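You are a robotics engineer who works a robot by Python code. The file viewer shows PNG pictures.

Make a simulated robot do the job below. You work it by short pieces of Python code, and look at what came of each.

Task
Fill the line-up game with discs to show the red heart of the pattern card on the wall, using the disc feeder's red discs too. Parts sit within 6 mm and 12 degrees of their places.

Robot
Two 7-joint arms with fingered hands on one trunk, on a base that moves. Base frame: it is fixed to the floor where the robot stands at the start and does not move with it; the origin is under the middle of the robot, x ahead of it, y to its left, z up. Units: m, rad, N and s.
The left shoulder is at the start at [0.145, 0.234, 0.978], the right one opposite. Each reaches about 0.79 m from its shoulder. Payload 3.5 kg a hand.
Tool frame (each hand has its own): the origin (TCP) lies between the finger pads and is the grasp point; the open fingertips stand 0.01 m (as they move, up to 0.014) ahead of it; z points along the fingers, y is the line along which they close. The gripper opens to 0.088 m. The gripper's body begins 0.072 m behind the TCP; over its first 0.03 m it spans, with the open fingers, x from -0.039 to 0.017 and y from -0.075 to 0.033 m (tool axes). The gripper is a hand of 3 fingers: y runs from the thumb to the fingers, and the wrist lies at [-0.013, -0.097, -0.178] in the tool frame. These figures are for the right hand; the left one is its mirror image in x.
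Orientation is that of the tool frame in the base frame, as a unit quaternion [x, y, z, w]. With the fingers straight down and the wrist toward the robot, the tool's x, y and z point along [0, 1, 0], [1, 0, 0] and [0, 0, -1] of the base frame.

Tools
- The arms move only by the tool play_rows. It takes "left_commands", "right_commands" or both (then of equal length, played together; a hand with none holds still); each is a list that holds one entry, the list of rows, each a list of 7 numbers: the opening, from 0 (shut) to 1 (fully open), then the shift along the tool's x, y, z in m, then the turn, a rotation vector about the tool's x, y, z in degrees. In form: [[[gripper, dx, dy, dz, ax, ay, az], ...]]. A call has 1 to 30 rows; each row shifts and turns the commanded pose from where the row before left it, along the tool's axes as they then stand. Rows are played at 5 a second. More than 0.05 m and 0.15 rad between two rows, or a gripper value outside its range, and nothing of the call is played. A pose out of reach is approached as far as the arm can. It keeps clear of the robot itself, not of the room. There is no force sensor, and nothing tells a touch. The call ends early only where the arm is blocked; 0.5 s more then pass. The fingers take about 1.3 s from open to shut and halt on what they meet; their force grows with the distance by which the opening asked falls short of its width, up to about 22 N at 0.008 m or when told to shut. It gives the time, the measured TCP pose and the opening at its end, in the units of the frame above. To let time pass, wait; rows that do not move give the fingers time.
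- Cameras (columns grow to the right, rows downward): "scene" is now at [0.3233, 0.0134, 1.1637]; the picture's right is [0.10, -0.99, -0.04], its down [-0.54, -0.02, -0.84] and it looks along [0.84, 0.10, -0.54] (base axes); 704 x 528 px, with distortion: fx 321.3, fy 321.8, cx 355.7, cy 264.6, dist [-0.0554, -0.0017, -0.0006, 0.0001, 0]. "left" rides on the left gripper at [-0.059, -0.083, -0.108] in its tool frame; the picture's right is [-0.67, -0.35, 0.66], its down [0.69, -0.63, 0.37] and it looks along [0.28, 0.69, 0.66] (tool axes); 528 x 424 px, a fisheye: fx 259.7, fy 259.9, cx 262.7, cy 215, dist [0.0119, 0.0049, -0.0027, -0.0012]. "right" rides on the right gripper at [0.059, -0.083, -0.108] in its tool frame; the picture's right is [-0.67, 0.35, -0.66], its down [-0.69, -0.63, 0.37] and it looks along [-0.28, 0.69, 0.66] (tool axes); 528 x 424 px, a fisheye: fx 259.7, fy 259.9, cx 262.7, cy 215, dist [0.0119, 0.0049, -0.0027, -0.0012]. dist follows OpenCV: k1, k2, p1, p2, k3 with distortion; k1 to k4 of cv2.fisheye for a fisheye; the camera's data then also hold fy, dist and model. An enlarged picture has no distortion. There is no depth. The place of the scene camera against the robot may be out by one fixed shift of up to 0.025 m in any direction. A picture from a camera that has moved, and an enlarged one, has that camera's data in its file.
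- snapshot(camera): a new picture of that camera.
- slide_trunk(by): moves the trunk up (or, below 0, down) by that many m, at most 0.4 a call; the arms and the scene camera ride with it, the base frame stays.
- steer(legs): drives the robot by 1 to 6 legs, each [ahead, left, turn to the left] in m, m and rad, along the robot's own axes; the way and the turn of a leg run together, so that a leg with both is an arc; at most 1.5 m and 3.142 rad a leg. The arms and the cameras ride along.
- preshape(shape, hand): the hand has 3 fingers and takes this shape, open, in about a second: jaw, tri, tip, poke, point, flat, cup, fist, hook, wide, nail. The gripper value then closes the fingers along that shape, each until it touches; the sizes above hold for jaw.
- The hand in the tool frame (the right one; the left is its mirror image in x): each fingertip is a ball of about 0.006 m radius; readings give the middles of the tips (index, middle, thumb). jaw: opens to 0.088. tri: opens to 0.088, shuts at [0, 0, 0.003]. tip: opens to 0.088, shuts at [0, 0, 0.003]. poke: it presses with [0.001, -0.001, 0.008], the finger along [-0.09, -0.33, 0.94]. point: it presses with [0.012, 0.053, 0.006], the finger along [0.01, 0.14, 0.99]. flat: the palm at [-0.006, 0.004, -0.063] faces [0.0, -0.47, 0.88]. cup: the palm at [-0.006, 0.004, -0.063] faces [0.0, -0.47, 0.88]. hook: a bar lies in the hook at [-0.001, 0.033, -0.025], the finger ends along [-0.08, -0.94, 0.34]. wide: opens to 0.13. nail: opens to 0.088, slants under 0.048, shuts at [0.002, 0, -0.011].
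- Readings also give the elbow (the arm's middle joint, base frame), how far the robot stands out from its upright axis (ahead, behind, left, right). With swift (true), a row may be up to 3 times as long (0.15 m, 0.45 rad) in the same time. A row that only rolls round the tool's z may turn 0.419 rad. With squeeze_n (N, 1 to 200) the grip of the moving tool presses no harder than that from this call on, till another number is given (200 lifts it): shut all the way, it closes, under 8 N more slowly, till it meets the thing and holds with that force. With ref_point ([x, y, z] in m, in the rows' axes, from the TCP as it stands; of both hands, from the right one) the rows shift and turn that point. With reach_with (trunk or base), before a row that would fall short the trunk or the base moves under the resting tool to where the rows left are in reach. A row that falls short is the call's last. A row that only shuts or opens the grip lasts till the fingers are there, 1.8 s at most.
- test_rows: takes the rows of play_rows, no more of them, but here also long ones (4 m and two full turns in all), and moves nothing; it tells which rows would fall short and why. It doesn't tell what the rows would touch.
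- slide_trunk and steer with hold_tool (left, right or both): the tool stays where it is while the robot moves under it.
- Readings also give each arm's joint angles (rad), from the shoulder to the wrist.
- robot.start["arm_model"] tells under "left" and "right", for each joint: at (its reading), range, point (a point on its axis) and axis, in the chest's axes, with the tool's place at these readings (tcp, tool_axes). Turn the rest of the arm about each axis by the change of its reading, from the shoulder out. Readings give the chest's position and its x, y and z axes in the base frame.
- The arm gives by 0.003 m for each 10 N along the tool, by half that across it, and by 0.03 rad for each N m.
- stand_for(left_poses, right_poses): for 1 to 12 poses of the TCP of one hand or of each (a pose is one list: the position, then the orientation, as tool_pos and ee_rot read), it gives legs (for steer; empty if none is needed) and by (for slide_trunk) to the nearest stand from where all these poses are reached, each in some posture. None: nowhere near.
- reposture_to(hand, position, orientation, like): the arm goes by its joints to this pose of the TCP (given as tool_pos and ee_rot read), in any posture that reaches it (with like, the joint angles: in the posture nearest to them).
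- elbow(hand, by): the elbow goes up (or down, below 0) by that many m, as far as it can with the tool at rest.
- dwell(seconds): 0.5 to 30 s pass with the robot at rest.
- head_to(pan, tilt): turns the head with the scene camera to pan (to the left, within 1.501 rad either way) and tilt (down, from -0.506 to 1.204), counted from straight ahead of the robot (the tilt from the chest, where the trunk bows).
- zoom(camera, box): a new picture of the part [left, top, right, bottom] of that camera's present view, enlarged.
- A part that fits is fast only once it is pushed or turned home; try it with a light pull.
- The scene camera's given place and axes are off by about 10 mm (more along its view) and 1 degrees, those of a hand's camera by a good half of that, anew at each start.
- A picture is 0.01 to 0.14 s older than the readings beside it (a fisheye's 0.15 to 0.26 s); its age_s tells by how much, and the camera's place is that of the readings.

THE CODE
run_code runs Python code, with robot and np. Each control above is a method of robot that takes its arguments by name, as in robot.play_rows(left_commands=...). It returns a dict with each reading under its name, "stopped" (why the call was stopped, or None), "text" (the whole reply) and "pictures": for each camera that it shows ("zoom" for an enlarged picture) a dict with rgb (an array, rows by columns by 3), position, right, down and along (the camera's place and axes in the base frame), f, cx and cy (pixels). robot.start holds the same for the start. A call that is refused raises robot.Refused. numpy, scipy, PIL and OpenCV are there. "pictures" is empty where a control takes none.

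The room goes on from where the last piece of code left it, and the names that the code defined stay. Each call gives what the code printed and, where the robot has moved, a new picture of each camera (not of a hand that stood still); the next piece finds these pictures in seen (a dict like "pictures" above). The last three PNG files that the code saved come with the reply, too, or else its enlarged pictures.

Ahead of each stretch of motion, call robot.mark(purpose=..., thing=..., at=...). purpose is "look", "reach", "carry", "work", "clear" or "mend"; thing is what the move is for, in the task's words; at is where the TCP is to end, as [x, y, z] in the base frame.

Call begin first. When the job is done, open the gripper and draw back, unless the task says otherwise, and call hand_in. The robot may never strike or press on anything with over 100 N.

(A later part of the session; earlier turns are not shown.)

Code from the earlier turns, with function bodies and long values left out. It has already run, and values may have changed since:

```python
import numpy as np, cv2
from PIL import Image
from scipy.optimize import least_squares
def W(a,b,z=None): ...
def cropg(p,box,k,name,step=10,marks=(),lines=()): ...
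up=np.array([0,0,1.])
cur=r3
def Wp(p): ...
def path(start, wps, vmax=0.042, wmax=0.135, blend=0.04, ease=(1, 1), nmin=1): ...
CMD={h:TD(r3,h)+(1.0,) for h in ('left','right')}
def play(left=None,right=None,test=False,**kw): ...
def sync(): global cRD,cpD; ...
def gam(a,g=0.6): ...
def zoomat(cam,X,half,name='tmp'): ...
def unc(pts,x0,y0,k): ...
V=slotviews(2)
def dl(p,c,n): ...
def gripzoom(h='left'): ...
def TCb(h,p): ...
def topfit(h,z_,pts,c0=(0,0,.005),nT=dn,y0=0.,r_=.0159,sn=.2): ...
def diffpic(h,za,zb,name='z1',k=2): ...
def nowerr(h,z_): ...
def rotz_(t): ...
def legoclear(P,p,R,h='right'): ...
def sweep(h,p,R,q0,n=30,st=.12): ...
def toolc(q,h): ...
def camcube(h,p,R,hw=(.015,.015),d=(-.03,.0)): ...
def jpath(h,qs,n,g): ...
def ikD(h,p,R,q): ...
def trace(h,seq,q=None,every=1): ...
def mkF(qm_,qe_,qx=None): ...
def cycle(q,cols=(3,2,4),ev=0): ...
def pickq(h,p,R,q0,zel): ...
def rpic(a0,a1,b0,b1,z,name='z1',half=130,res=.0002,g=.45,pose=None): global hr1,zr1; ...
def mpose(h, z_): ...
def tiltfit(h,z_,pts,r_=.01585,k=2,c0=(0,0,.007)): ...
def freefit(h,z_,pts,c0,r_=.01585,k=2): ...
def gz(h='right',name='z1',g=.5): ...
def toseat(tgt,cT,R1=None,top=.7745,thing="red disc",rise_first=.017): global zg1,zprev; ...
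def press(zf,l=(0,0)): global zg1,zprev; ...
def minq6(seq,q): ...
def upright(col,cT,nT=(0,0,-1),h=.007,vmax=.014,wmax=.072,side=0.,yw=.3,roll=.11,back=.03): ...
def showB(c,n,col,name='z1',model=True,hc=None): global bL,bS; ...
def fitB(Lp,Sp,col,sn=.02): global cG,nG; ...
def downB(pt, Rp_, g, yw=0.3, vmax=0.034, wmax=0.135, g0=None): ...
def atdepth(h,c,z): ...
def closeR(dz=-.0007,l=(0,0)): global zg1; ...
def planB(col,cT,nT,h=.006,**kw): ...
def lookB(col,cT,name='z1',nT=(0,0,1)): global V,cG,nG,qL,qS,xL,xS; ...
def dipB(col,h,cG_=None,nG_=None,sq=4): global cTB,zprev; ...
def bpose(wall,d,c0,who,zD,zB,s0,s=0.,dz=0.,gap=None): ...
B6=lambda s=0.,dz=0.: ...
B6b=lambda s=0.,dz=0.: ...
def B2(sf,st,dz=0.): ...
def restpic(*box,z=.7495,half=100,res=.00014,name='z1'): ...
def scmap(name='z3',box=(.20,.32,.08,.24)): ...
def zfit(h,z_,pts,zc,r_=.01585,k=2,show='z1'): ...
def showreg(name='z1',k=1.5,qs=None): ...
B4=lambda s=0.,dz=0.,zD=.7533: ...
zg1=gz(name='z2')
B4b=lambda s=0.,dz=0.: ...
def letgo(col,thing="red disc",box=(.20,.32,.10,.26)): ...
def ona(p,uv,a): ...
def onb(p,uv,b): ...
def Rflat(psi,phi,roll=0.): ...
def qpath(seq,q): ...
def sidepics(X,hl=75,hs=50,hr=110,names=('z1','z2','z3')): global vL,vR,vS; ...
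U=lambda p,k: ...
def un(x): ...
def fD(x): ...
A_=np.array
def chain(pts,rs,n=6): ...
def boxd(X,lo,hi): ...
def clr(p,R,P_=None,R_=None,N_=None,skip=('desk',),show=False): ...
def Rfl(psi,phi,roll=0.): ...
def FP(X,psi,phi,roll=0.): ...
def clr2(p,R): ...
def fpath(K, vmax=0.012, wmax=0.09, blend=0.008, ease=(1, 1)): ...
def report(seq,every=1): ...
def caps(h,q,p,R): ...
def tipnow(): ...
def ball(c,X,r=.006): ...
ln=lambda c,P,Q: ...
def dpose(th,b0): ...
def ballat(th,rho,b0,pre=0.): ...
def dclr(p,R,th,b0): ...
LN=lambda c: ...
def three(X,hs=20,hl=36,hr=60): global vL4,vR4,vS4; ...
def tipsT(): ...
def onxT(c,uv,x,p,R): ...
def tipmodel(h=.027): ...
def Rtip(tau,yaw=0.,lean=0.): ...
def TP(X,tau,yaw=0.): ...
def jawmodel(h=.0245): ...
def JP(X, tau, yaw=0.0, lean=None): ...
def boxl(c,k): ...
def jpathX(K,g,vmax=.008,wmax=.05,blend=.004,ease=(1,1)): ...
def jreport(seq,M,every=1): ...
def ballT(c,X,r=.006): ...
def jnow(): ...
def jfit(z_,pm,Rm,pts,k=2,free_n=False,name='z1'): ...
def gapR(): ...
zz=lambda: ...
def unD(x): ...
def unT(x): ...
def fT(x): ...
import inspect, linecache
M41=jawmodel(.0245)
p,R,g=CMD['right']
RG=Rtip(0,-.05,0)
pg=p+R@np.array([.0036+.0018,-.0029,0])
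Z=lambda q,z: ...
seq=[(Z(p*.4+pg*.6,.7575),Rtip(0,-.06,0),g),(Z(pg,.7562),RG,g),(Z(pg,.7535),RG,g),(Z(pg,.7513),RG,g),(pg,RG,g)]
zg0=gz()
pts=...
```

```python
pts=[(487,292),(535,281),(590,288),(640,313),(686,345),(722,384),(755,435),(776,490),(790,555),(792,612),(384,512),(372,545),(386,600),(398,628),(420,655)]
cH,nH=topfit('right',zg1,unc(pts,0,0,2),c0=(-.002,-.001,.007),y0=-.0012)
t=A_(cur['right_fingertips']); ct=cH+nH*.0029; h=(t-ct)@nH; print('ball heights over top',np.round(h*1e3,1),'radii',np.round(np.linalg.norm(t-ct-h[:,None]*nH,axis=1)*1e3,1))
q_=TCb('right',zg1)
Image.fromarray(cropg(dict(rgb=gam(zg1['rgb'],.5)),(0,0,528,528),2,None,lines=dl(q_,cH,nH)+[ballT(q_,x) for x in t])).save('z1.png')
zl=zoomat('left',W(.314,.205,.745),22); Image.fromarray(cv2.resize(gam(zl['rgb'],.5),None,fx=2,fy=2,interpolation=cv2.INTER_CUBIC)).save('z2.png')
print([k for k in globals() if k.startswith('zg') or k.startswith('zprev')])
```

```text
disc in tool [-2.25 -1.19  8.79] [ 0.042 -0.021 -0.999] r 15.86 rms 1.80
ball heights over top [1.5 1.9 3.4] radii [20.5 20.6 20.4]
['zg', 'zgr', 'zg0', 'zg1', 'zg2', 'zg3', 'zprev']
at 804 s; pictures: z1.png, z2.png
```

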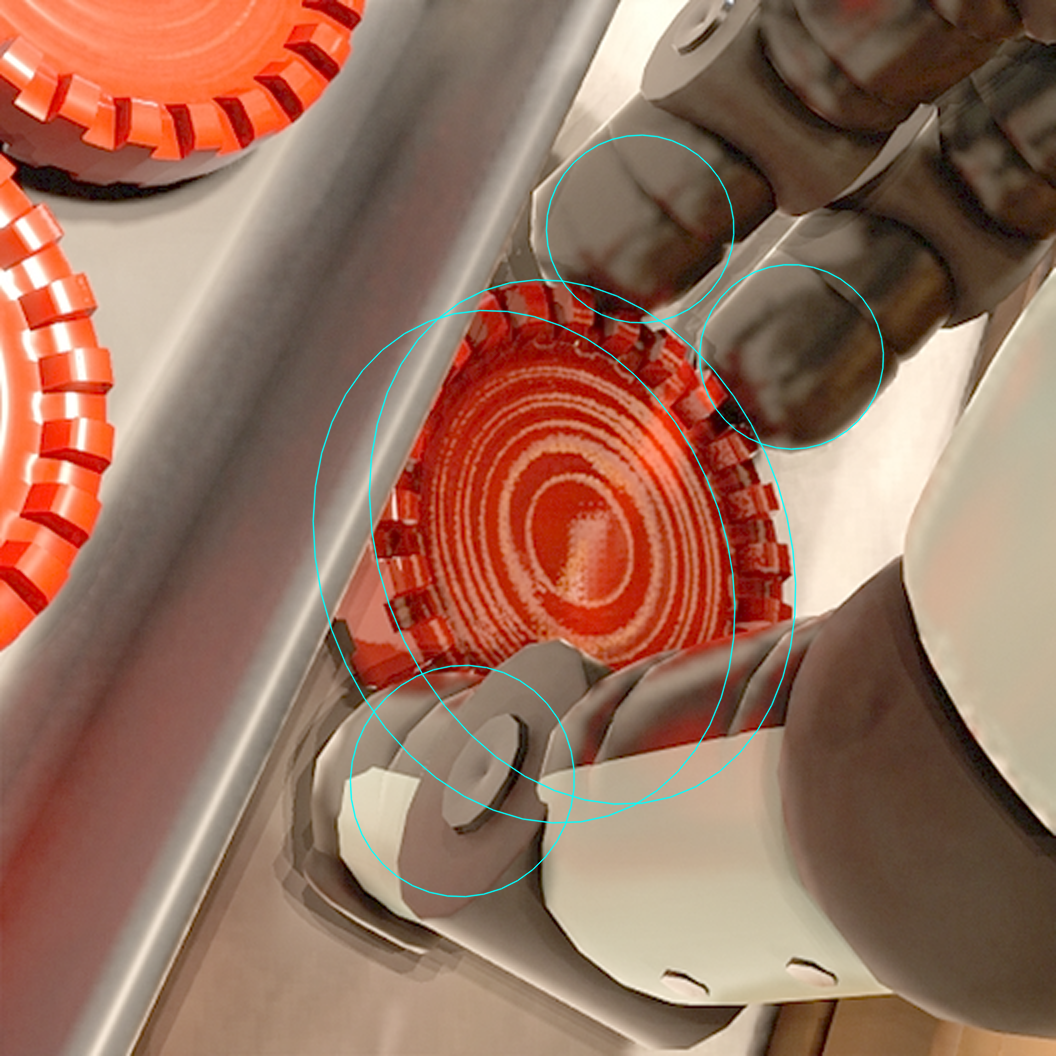

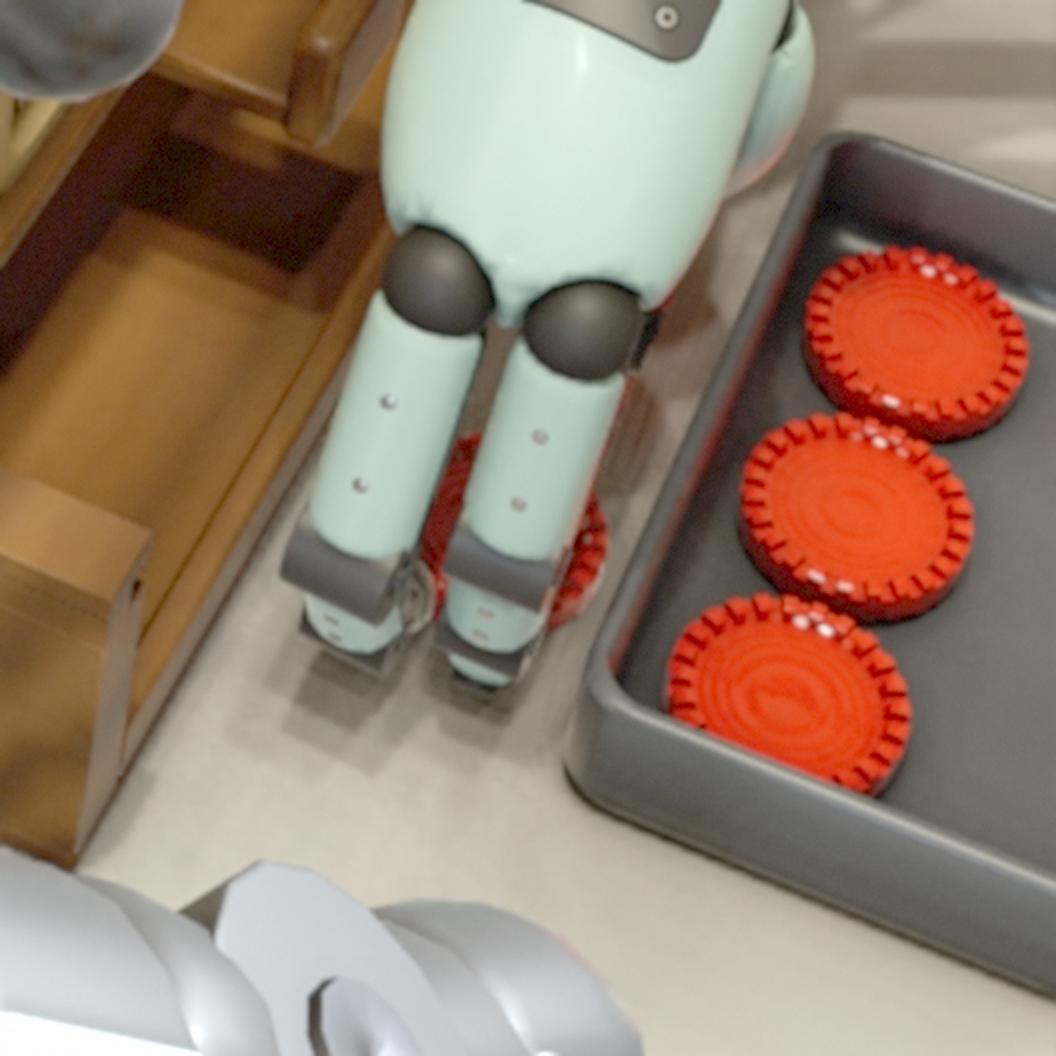

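```python
p,R,_=CMD['right']; tgt=(.2839,.2326); pe=np.array([*tgt,0])-R@np.array([-.0022,-.001,0])-np.array([.001,.001,0]); pe[2]=.7762
robot.mark(purpose="work", thing="red disc, seated deeper in the fingers on a corner", at=Wp((pe[0],pe[1],.7688)))
s0=[(p+A_([.0007,.0005,.0015]),R,0),(p+A_([.002,.0012,.004]),R,0)]
m=A_([p[0]+.003,p[1]+.004,.7758])
seq=s0+path(s0[-1],[(m,R,0),(pe,R,0)],vmax=.0105,wmax=.06,blend=.004,ease=(.6,1))
print(np.round([s_[0] for s_ in seq],4).tolist()); sync(); trace('right',seq,None,0)
zprev=zg1; play(right=seq,squeeze_n=2); zg1=gripzoom('right'); diffpic('right',zprev,zg1,'z2',k=1)
rpic(.24,.32,.18,.28,.7595,half=90,res=.00013); print(gapR(),cur['right_fingertips'])
```

```text
[[0.3119, 0.2058, 0.7511], [0.3132, 0.2065, 0.7536], [0.3134, 0.2071, 0.7583], [0.3138, 0.2083, 0.7677], [0.3126, 0.2103, 0.7753], [0.3053, 0.2155, 0.7759], [0.2976, 0.2209, 0.776], [0.2898, 0.2264, 0.7761], [0.2831, 0.2311, 0.7762], [0.2808, 0.2327, 0.7762]]
right 10 rows lego 0.063 margin 0.34 dq 0.08 err 0.0002 [ 1.47  0.68 -2.22  1.1  -0.15  0.76  0.97] elbow [0.1  0.08 1.17]
right t=807.0 [0.2812 0.2334 0.7753] err [ 0.5  0.7 -0.9] open 0.0235 tips [0.0052, 0.0171, 0.0045] [0.0002, -0.0216, 0.003] q [ 1.46  0.68 -2.21  1.08 -0.17  0.78  0.97]
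pose err [ 1.5  0.  -1.7]
0.0387 [[0.0052, 0.0171, 0.0045], [-0.0084, 0.0183, 0.0033], [0.0002, -0.0216, 0.003]]
at 807 s; pictures: scene, right, z2.png, z1.png
```

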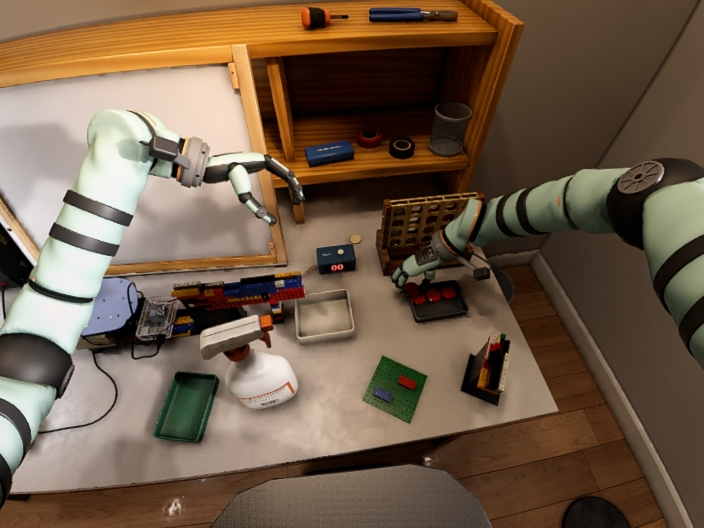

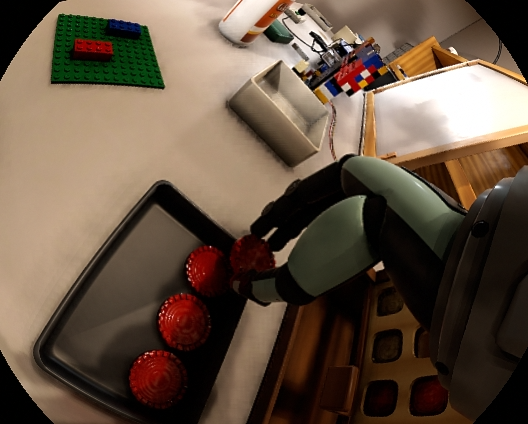

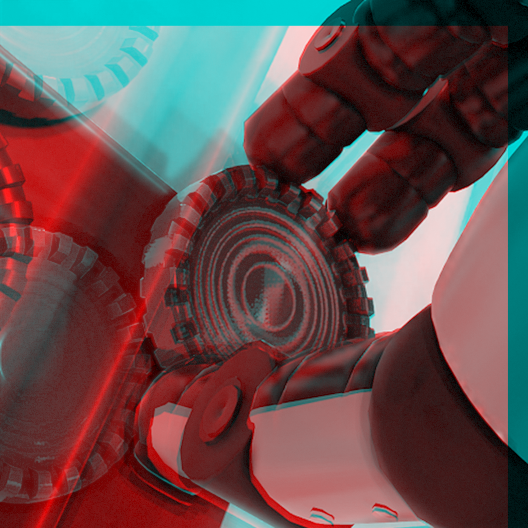

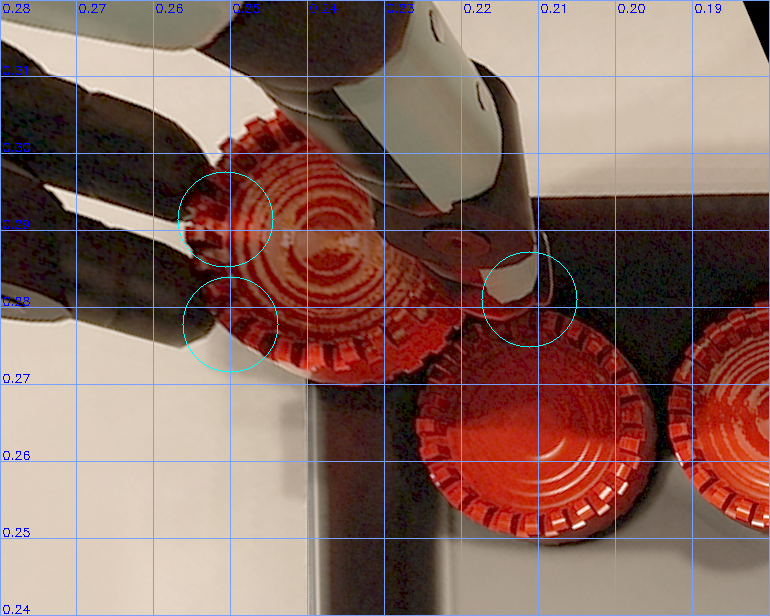

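```python
press(.7693,(0,.001)); print(gapR())
```

```text
right t=807.8 [0.2819 0.2341 0.7699] err [1.1 0.4 0.6] open 0.0236 tips [0.0052, 0.0171, 0.0045] [0.0002, -0.0216, 0.003] q [ 1.44  0.66 -2.21  1.05 -0.17  0.79  0.96]
(array([ 1.4,  0.5, -1.3]), array([0.0043, 0.0032, 0.0066])) [[0.0052, 0.0171, 0.0045], [-0.0084, 0.0183, 0.0033], [0.0002, -0.0216, 0.003]]
0.0387
at 808 s; pictures: scene, right, z1.png, z2.png
```

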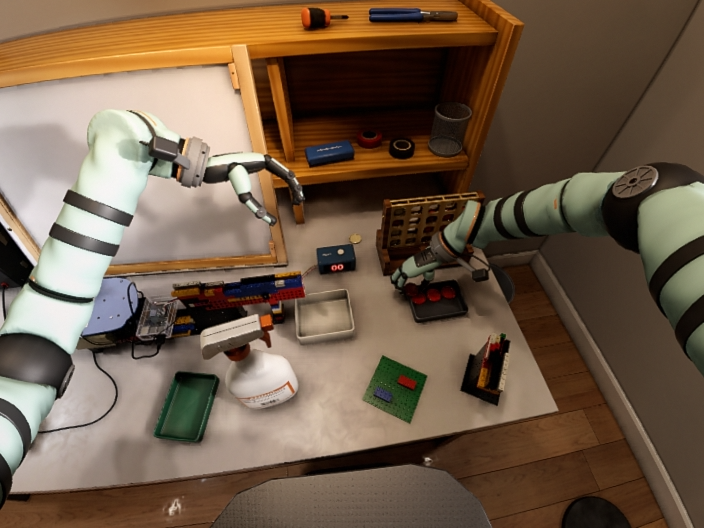

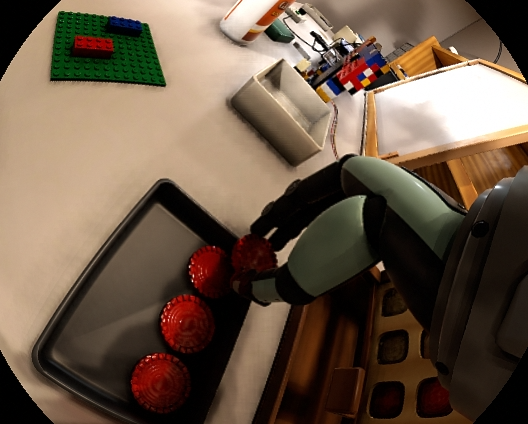

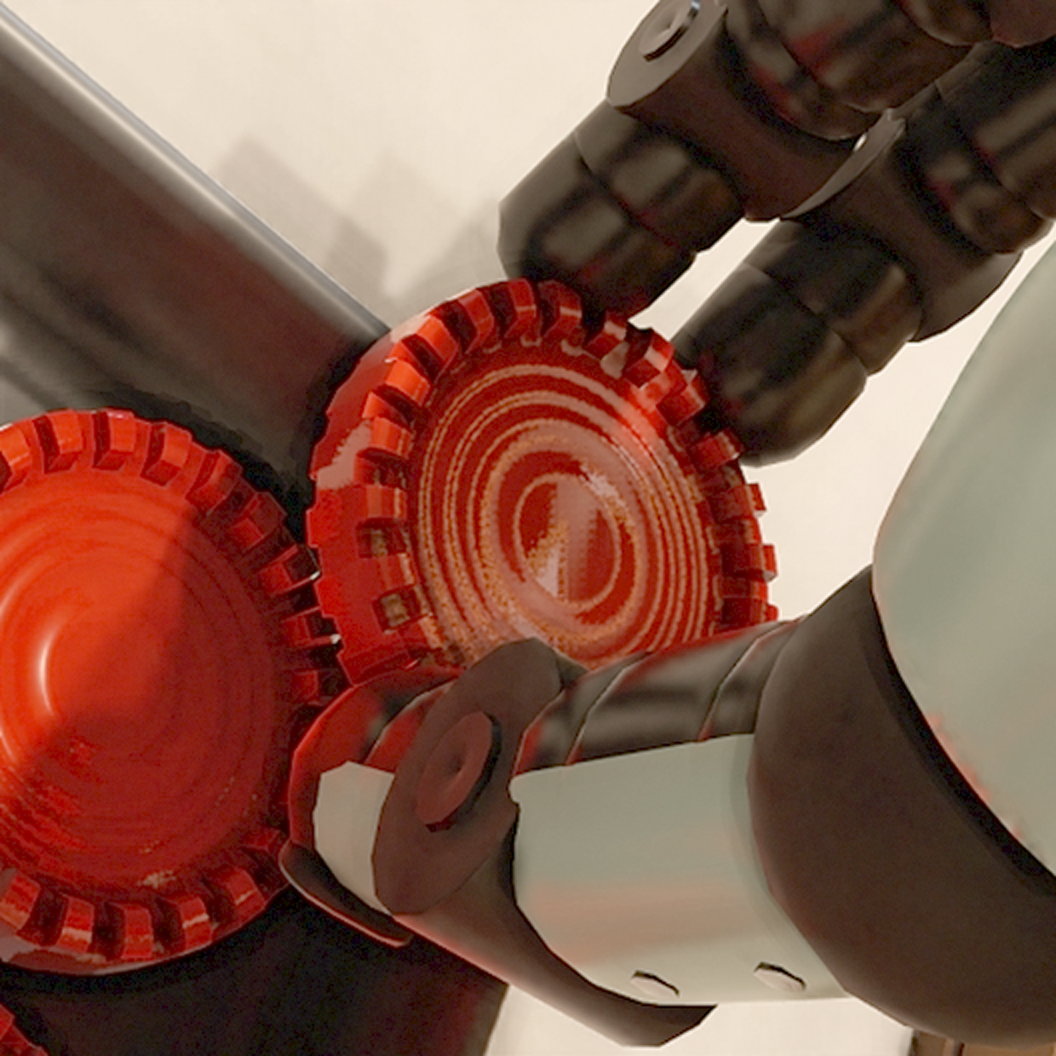

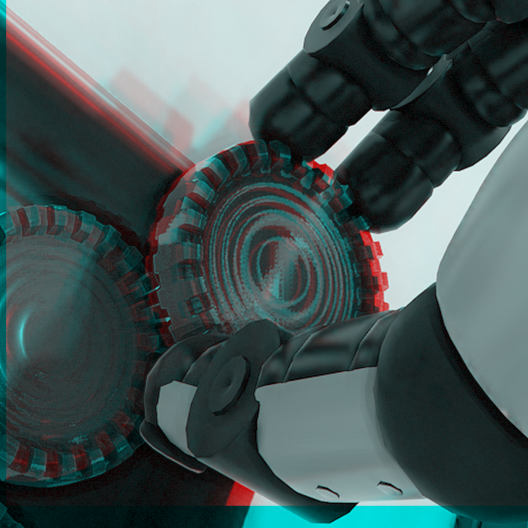

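```python
pts=[(476,291),(522,280),(575,290),(626,318),(671,349),(705,388),(738,438),(761,487),(774,548),(777,610),(425,318),(392,353),(372,392),(359,452),(360,520),(374,600),(385,628)]
def seatfit(pts,y0=None):
    global cH,nH
    t=A_(cur['right_fingertips'])
    so=least_squares(lambda x:np.linalg.norm(t[:,:2]-x[:2],axis=1)-x[2],[0,0,.02]); print('circle through balls',np.round(so.x*1e3,2))
    cH,nH=topfit('right',zg1,unc(pts,0,0,2),c0=(-.002,-.001,.007),y0=so.x[1]+.0009 if y0 is None else y0)
    ct=cH+nH*.0029; h=(t-ct)@nH; print('ball heights over top',np.round(h*1e3,1),'radii',np.round(np.linalg.norm(t-ct-h[:,None]*nH,axis=1)*1e3,1))
    q_=TCb('right',zg1)
    Image.fromarray(cropg(dict(rgb=gam(zg1['rgb'],.5)),(0,0,528,528),2,None,lines=dl(q_,cH,nH)+[ballT(q_,x) for x in t])).save('z1.png')
seatfit(pts,-.0012); seatfit(pts)
```

```text
circle through balls [-3.29 -1.48 20.42]
disc in tool [-2.09 -1.2   6.96] [ 0.039 -0.003 -0.999] r 15.90 rms 0.67
ball heights over top [-0.2  0.5  1.2] radii [19.7 20.5 20.5]
circle through balls [-3.29 -1.48 20.42]
disc in tool [-2.46 -0.59  7.69] [ 0.043 -0.005 -0.999] r 15.95 rms 0.68
ball heights over top [0.5 1.1 2. ] radii [19.2 19.9 21.1]
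at 808 s; pictures: z1.png
```

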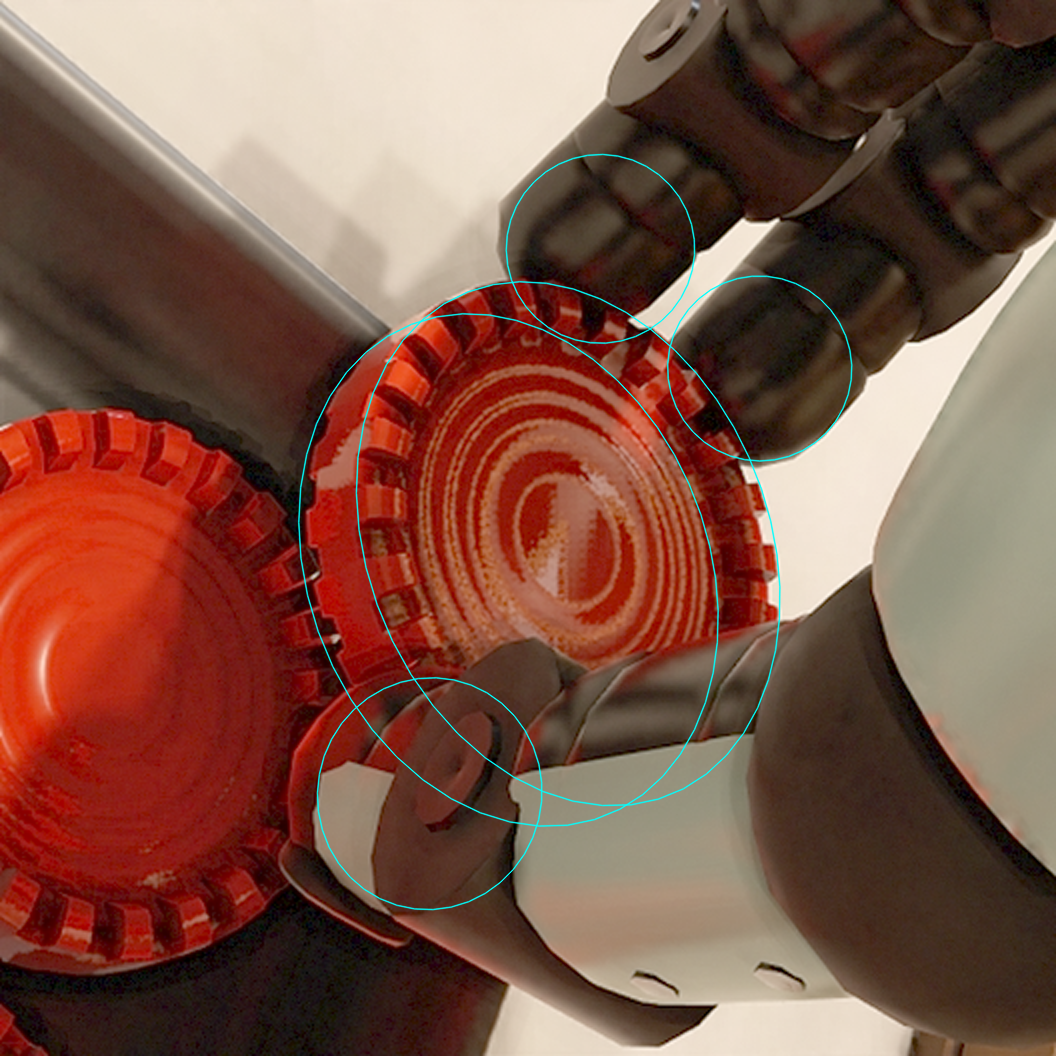

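```python
press(.7682); print(gapR())
```

```text
right t=808.6 [0.2815 0.2343 0.7685] err [0.8 0.6 0.3] open 0.0236 tips [0.0052, 0.0171, 0.0045] [0.0002, -0.0216, 0.003] q [ 1.44  0.66 -2.21  1.05 -0.17  0.79  0.96]
(array([ 2.1,  0.2, -0. ]), array([0.0037, 0.0035, 0.0042])) [[0.0052, 0.0171, 0.0045], [-0.0084, 0.0183, 0.0033], [0.0002, -0.0216, 0.003]]
0.0387
at 809 s; pictures: scene, z1.png, z2.png
```

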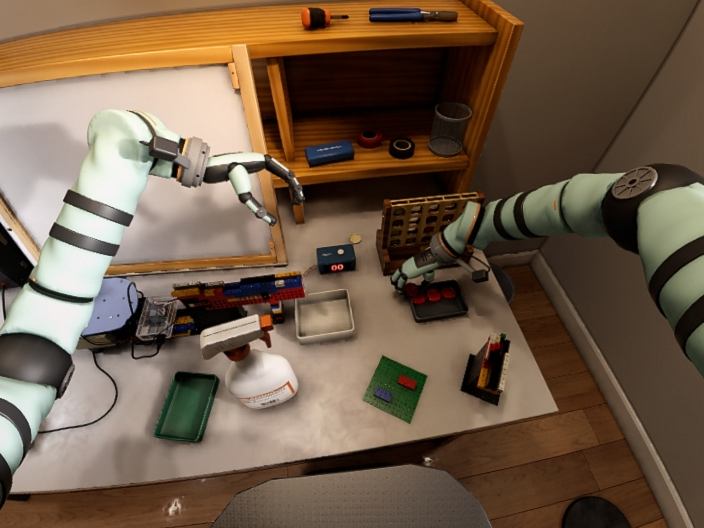

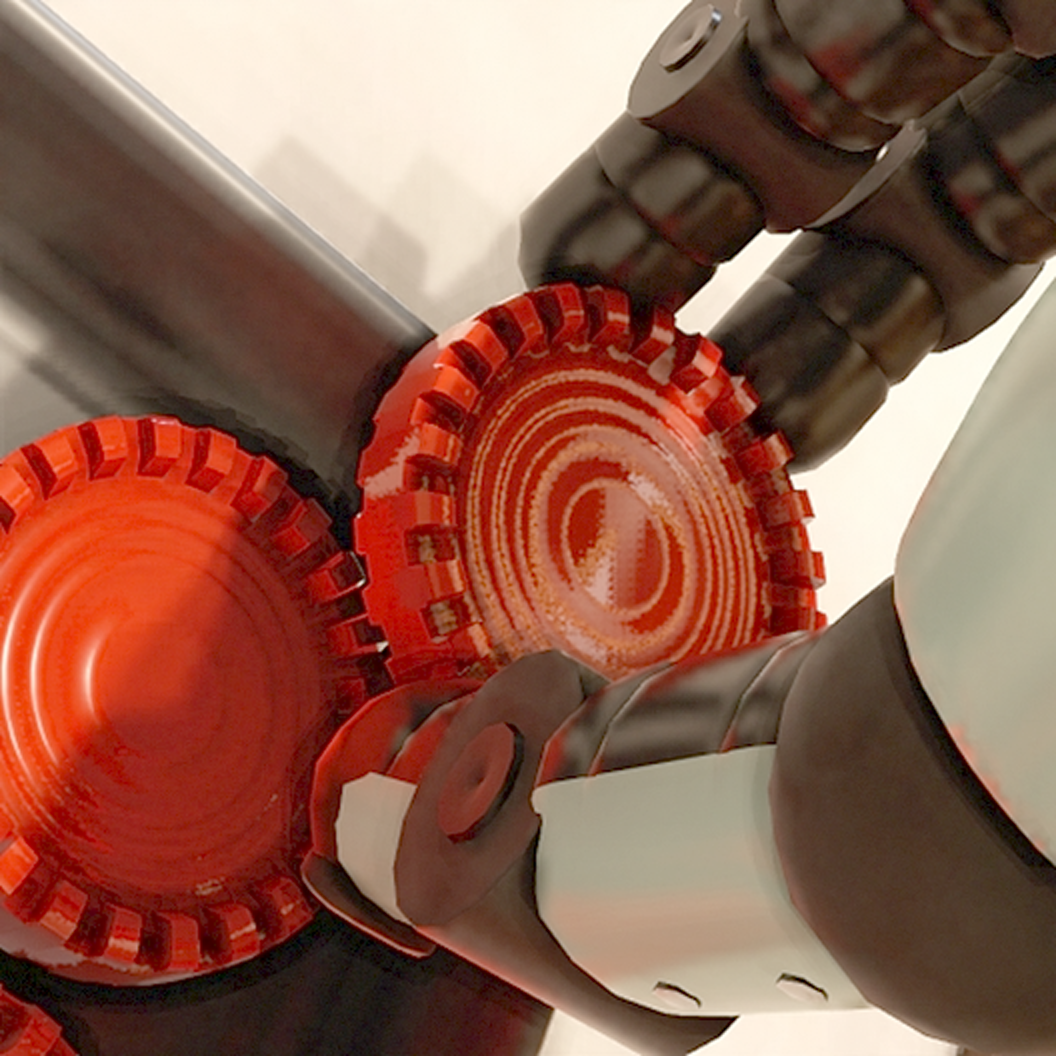

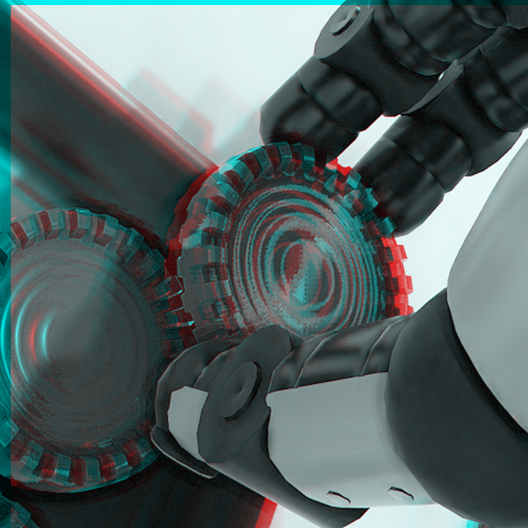

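```python
pts=[(525,294),(572,284),(624,292),(675,321),(719,352),(754,392),(787,442),(809,492),(821,553),(824,615),(473,321),(440,357),(419,397),(407,457),(407,525),(422,605),(434,634)]
seatfit(pts,-.0003); seatfit(pts,-.0012)
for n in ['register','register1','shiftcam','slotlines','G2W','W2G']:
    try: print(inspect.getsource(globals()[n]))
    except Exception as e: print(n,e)
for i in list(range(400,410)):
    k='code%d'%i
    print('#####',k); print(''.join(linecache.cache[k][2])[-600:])
```

```text
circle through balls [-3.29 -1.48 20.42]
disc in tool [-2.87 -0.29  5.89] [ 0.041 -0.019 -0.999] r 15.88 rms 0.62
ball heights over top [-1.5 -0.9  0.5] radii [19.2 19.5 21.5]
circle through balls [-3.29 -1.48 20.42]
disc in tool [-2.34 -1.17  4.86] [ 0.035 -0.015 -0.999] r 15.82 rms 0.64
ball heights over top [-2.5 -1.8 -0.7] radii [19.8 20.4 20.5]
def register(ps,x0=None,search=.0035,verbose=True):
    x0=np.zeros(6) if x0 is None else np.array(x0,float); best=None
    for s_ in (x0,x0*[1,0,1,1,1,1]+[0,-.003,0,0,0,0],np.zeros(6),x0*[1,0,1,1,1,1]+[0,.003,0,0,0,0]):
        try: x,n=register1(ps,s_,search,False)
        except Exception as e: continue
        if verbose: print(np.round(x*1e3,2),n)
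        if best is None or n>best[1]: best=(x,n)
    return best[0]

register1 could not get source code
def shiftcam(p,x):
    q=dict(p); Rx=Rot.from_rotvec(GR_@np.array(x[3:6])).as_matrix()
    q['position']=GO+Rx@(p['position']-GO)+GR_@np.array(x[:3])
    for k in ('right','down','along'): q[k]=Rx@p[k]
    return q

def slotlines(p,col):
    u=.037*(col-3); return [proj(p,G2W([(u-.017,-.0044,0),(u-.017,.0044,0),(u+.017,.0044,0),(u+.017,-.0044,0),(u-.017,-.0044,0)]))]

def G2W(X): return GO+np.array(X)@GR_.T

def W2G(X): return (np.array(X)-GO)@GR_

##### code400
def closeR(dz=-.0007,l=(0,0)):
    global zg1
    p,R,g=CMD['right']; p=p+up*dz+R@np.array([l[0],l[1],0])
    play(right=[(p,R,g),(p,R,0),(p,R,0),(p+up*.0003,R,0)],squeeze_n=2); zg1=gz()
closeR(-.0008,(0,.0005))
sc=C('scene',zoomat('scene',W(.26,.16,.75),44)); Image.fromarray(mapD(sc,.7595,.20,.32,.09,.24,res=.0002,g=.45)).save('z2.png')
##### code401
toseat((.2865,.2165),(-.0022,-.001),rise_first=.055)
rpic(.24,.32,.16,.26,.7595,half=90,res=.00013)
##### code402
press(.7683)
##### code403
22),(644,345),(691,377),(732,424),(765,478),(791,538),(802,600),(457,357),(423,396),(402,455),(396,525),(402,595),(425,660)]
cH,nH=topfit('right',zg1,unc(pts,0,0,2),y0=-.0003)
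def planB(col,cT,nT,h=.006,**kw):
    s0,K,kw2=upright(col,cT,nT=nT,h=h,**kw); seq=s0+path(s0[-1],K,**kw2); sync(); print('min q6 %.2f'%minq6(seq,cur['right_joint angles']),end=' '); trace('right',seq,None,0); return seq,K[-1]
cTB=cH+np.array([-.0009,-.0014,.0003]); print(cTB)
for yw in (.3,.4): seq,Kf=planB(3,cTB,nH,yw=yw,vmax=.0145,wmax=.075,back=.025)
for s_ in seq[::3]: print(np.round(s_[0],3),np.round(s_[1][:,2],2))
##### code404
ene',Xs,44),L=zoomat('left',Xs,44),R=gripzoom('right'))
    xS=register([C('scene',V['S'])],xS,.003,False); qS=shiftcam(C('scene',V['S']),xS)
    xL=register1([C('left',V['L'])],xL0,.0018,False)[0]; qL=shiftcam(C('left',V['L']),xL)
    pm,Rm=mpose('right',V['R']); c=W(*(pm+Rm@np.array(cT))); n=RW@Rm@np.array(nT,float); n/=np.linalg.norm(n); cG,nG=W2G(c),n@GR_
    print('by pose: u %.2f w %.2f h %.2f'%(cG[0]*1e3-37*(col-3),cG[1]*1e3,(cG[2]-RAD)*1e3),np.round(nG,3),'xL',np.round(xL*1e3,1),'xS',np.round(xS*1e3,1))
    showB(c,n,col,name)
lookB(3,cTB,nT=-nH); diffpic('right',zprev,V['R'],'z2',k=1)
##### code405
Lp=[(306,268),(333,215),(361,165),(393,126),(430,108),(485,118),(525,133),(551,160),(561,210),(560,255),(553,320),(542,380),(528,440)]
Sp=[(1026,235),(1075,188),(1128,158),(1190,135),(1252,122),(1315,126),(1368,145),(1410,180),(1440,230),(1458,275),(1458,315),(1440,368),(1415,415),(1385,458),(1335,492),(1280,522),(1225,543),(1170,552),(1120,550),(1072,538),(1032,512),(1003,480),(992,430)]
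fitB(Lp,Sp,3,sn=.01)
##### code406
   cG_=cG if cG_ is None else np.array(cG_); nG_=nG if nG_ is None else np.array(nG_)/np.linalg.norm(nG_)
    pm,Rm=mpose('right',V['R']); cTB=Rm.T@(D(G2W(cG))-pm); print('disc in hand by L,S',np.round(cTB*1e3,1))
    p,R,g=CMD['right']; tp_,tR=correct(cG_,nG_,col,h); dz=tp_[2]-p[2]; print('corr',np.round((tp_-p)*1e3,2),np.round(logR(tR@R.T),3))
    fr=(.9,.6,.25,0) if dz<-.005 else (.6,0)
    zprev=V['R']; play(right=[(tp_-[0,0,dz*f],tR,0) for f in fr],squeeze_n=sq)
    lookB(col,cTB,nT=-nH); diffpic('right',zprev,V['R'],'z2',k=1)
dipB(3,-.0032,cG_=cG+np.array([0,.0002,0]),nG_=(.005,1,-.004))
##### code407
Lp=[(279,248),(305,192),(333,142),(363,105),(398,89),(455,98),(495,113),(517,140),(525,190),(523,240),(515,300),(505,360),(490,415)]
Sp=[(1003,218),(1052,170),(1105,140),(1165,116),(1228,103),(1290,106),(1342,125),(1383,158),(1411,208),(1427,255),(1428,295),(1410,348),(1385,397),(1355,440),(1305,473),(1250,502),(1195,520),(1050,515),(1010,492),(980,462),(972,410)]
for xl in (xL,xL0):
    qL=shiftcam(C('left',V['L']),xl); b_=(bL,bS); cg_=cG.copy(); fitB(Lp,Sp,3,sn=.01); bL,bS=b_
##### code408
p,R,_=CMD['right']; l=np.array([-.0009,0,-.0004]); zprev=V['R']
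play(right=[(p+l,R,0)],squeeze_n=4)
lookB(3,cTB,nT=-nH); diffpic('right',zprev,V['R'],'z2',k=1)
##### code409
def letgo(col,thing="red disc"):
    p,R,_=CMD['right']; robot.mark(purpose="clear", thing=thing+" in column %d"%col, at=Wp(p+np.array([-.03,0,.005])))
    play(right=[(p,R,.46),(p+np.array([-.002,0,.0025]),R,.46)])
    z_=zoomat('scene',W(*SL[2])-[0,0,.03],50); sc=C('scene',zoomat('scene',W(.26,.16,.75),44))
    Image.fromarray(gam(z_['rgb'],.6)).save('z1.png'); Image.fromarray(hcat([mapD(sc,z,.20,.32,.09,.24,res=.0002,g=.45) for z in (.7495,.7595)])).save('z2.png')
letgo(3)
at 809 s; pictures: z1.png
```

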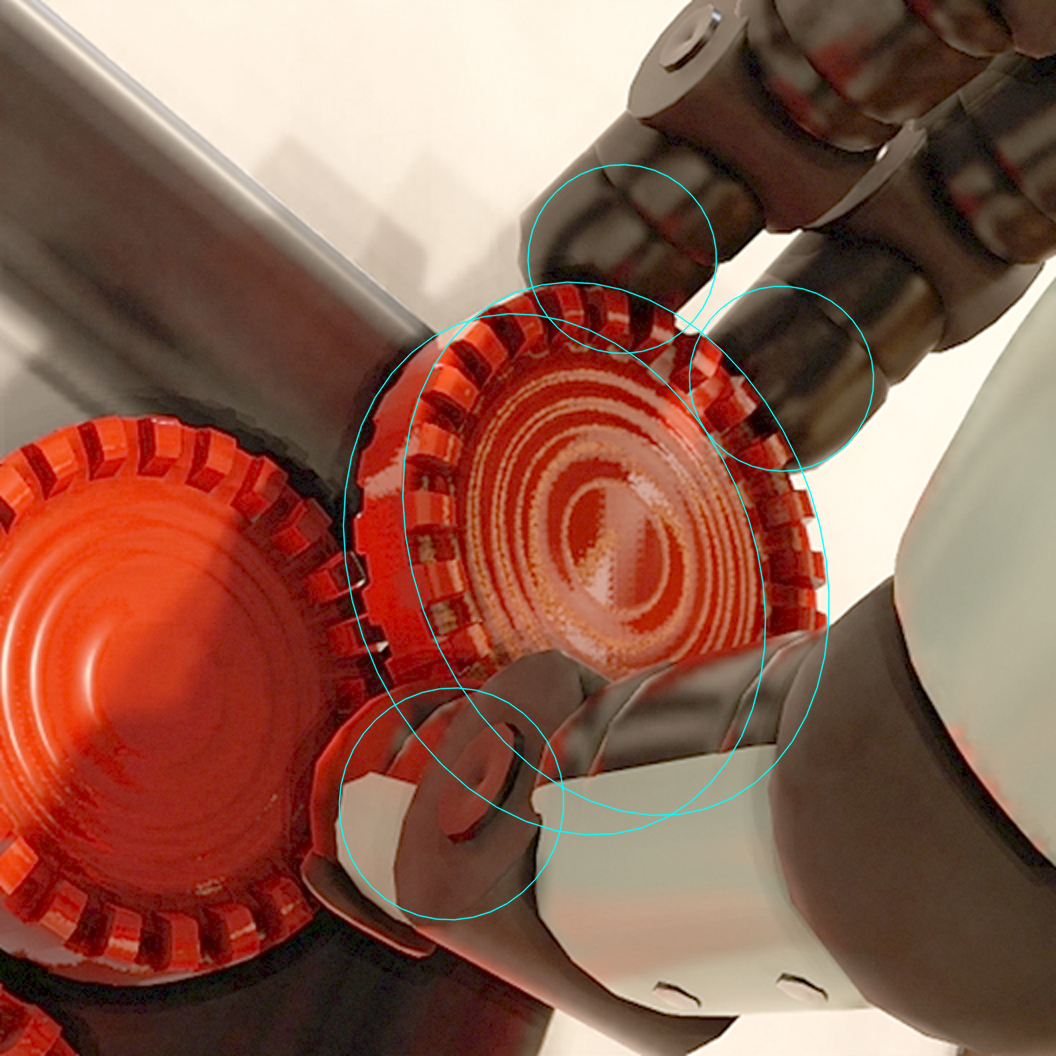

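```python
def planC(col,cT,nT,h=.006,drop=.011,**kw):
    s0,K,kw2=upright(col,cT,nT=nT,h=h,**kw); pv,Ri,_=K[-2]; pi_=K[-1][0]
    K=K[:-2]+[(pv+up*(drop-.003),Ri,0),(pi_+up*(drop+.002),Ri,0),(pi_,Ri,0)]; kw2['blend']=.009
    seq=s0+path(s0[-1],K,**kw2); sync(); print('min q6 %.2f'%minq6(seq,cur['right_joint angles']),end=' '); trace('right',seq,None,0); return seq,K[-1]
cTB=A_([-.0036,-.0023,.0051]); nH=A_([.038,-.017,-.999])
for yw,vm,wm in ((.35,.0145,.075),(.3,.015,.082),(.25,.015,.082),(.2,.015,.082)):
    seq,Kf=planC(4,cTB,nH,yw=yw,vmax=vm,wmax=wm,back=.022,roll=.12)
seq,Kf=planC(4,cTB,nH,yw=.3,vmax=.015,wmax=.082,back=.022,roll=.12)
for s_ in seq: print(np.round(s_[0],4),np.round(s_[1][:,2],2),end=''); clr(s_[0],s_[1],*jawmodel(.021),show=True)
o=play(right=seq,test=True)
```

```text
min q6 0.34 right 30 rows lego 0.062 margin 0.35 dq 0.11 err 0.0001 [ 0.52  0.88 -0.63  1.39 -0.02  0.44 -0.69] elbow [-0.06 -0.02  1.02]
min q6 0.32 right 27 rows lego 0.062 margin 0.35 dq 0.13 err 0.0001 [ 0.51  0.86 -0.6   1.39 -0.08  0.44 -0.65] elbow [-0.06 -0.02  1.02]
min q6 0.29 right 27 rows lego 0.062 margin 0.35 dq 0.13 err 0.0001 [ 0.5   0.85 -0.58  1.39 -0.15  0.44 -0.6 ] elbow [-0.06 -0.02  1.02]
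min q6 0.25 right 27 rows lego 0.062 margin 0.35 dq 0.13 err 0.0001 [ 0.49  0.83 -0.55  1.39 -0.23  0.44 -0.54] elbow [-0.06 -0.01  1.01]
min q6 0.32 right 27 rows lego 0.062 margin 0.35 dq 0.13 err 0.0001 [ 0.51  0.86 -0.6   1.39 -0.08  0.44 -0.65] elbow [-0.06 -0.02  1.02]
[0.2808 0.2337 0.7702] [ 0.  0. -1.]    btray 0.8(thumb), desk 29.9(thumb), cheekL 44.9(middle), lip 48.1(middle), frame 55.2(wrist)
[0.2808 0.2337 0.7742] [ 0.  0. -1.]    btray 4.8(thumb), desk 33.9(thumb), cheekL 45.2(middle), lip 49.1(middle), frame 55.9(wrist)
[0.2808 0.2337 0.7824] [ 0.  0. -1.]    btray 13.0(thumb), desk 42.1(thumb), cheekL 45.9(middle), lip 52.1(middle), frame 57.3(wrist)
[0.2818 0.2323 0.7955] [ 0.02  0.   -1.  ]    btray 26.0(thumb), cheekL 47.0(middle), desk 55.1(thumb), lip 58.1(middle), frame 61.2(wrist)
[0.2851 0.228  0.8048] [ 0.09  0.02 -1.  ]    btray 35.1(thumb), cheekL 47.2(middle), lip 62.5(middle), tab 62.7(thumb), desk 64.0(thumb)
[0.2887 0.2233 0.8137] [ 0.17  0.03 -0.99]    btray 43.6(thumb), cheekL 48.8(middle), tab 59.0(thumb), stem 62.2(thumb), lip 67.7(middle)
[0.2923 0.2186 0.8225] [ 0.24  0.05 -0.97]    btray 52.2(thumb), cheekL 52.7(middle), tab 55.3(thumb), stem 60.2(thumb), lip 74.0(middle)
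[0.2959 0.2139 0.8313] [ 0.31  0.07 -0.95]    tab 53.4(thumb), cheekL 58.3(middle), stem 60.0(thumb), btray 60.9(thumb), frame 75.3(middle)
[0.2995 0.2092 0.8401] [ 0.38  0.1  -0.92]    tab 53.5(thumb), stem 61.5(thumb), cheekL 65.3(middle), btray 69.9(thumb), frame 72.4(middle)
[0.3031 0.2045 0.8489] [ 0.45  0.12 -0.89]    tab 55.3(thumb), stem 64.6(thumb), frame 69.5(middle), cheekL 73.3(middle), postL 75.2(middle)
[0.3067 0.1998 0.8577] [ 0.51  0.14 -0.85]    tab 58.7(thumb), frame 66.7(middle), stem 69.0(thumb), postL 75.2(middle), cheekL 82.0(middle)
[0.3103 0.1951 0.8665] [ 0.57  0.17 -0.8 ]    tab 63.4(thumb), frame 64.0(middle), stem 74.3(thumb), postL 75.6(middle), lego 88.6(cam)
[0.3138 0.1904 0.8753] [ 0.62  0.19 -0.76]    frame 60.1(thumb), tab 69.2(thumb), postL 76.5(middle), stem 80.6(thumb), lego 93.2(cam)
[0.318  0.1857 0.8835] [ 0.68  0.21 -0.7 ]    frame 55.6(thumb), tab 75.3(thumb), postL 77.1(middle), stem 86.9(thumb), postR 88.6(thumb)
[0.3229 0.1812 0.8906] [ 0.73  0.19 -0.65]    frame 50.9(thumb), postL 77.1(middle), tab 80.8(thumb), postR 82.9(thumb), stem 92.7(thumb)
[0.328  0.1766 0.8976] [ 0.79  0.18 -0.59]    frame 46.2(thumb), postR 77.2(thumb), postL 77.7(middle), tab 86.8(thumb), lego 93.1(cam)
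[0.3331 0.172  0.9045] [ 0.83  0.16 -0.53]    frame 41.5(thumb), postR 71.5(thumb), postL 78.9(middle), lego 92.0(cam), tab 93.2(index)
[0.3381 0.1675 0.9115] [ 0.88  0.14 -0.46]    frame 36.9(thumb), postR 65.8(thumb), postL 80.8(middle), lego 91.4(cam), tab 99.0(index)
[0.3432 0.1629 0.9185] [ 0.91  0.12 -0.4 ]    frame 32.2(thumb), postR 60.1(thumb), postL 83.0(middle), lego 91.3(cam), tab 105.4(index)
[0.3482 0.1584 0.9255] [ 0.94  0.09 -0.32]    frame 27.6(thumb), postR 54.4(thumb), postL 85.8(middle), lego 92.0(cam), tab 112.3(index)
[0.3533 0.1538 0.9325] [ 0.97  0.07 -0.25]    frame 24.0(thumb), postR 48.8(thumb), postL 87.8(index), lego 93.5(cam), tab 119.6(index)
[0.3583 0.1492 0.9394] [ 0.98  0.04 -0.18]    frame 22.5(thumb), postR 43.8(thumb), postL 89.9(index), lego 95.9(cam), btray 125.3(cam)
[0.3634 0.1447 0.9464] [ 0.99  0.01 -0.11]    frame 23.3(thumb), postR 39.8(thumb), postL 93.0(index), lego 97.8(wrist), btray 121.6(cam)
[0.3706 0.1411 0.952 ] [ 1.   -0.01 -0.05]    frame 24.0(thumb), postR 35.8(thumb), postL 95.2(index), lego 95.2(wrist), cheekR 117.9(cam)
[0.3838 0.1406 0.9529] [ 1.   -0.02 -0.04]    frame 21.5(thumb), postR 29.8(thumb), postL 92.4(index), lego 101.0(wrist), cheekR 107.9(cam)
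[0.3899 0.1406 0.9457] [ 1.   -0.02 -0.04]    frame 13.3(thumb), postR 24.2(thumb), postL 89.4(index), cheekR 98.5(cam), lego 99.5(wrist)
[0.3899 0.1406 0.9407] [ 1.   -0.02 -0.04]    frame 8.5(thumb), postR 22.2(thumb), postL 88.7(index), cheekR 95.1(cam), lego 96.2(wrist)
TEST every row is in reach
right fingertips at the last pose, as now bent (base frame): [[1.468, -0.422, 0.935], [1.468, -0.423, 0.95], [1.49, -0.455, 0.937]]
at 809 s; pictures: scene
```

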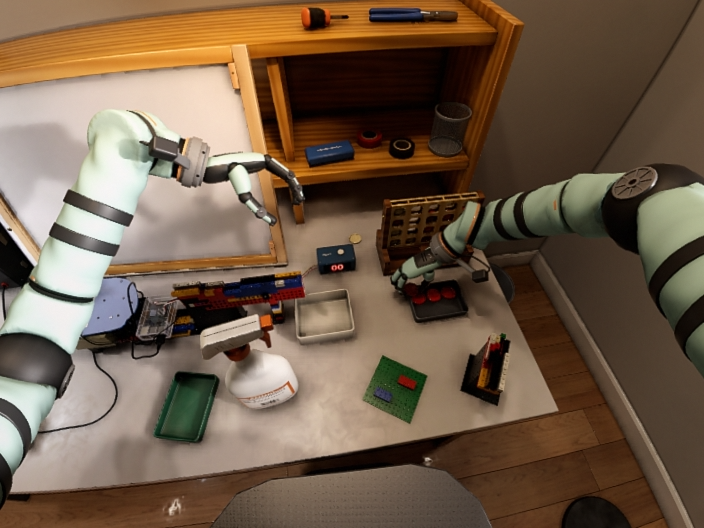

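```python
seq,Kf=planC(4,cTB,nH,yw=.36,vmax=.0148,wmax=.079,back=.022,roll=.12); assert len(seq)<=30
robot.mark(purpose="carry", thing="red disc to column 4", at=Wp(Kf[0]-up*.009))
zprev=zg1; play(right=seq,squeeze_n=2.5)
lookB(4,cTB,nT=-nH); diffpic('right',zprev,V['R'],'z2',k=1); showreg('z3',k=1.2); print(cur['right_fingertips'])
```

```text
min q6 0.34 right 29 rows lego 0.062 margin 0.35 dq 0.11 err 0.0001 [ 0.52  0.88 -0.64  1.39 -0.01  0.44 -0.7 ] elbow [-0.06 -0.02  1.02]
right t=814.7 [0.3885 0.1403 0.9404] err [-1.5 -0.3 -0.3] open 0.0236 tips [0.0048, 0.0158, 0.0045] [0.0002, -0.0216, 0.003] q [ 0.52  0.87 -0.62  1.38 -0.05  0.45 -0.68]
by pose: u 0.30 w -1.45 h 4.80 [-0.003  1.     0.001] xL [-2.2 -0.3  2.8 -0.1 -1.5 -0.9] xS [ 0.4  1.6 -1.4 -0.  -2.7  3.5]
[[0.0048, 0.0158, 0.0045], [-0.0096, 0.0179, 0.0033], [0.0002, -0.0216, 0.003]]
at 815 s; pictures: scene, right, z1.png, z2.png, z3.png
```

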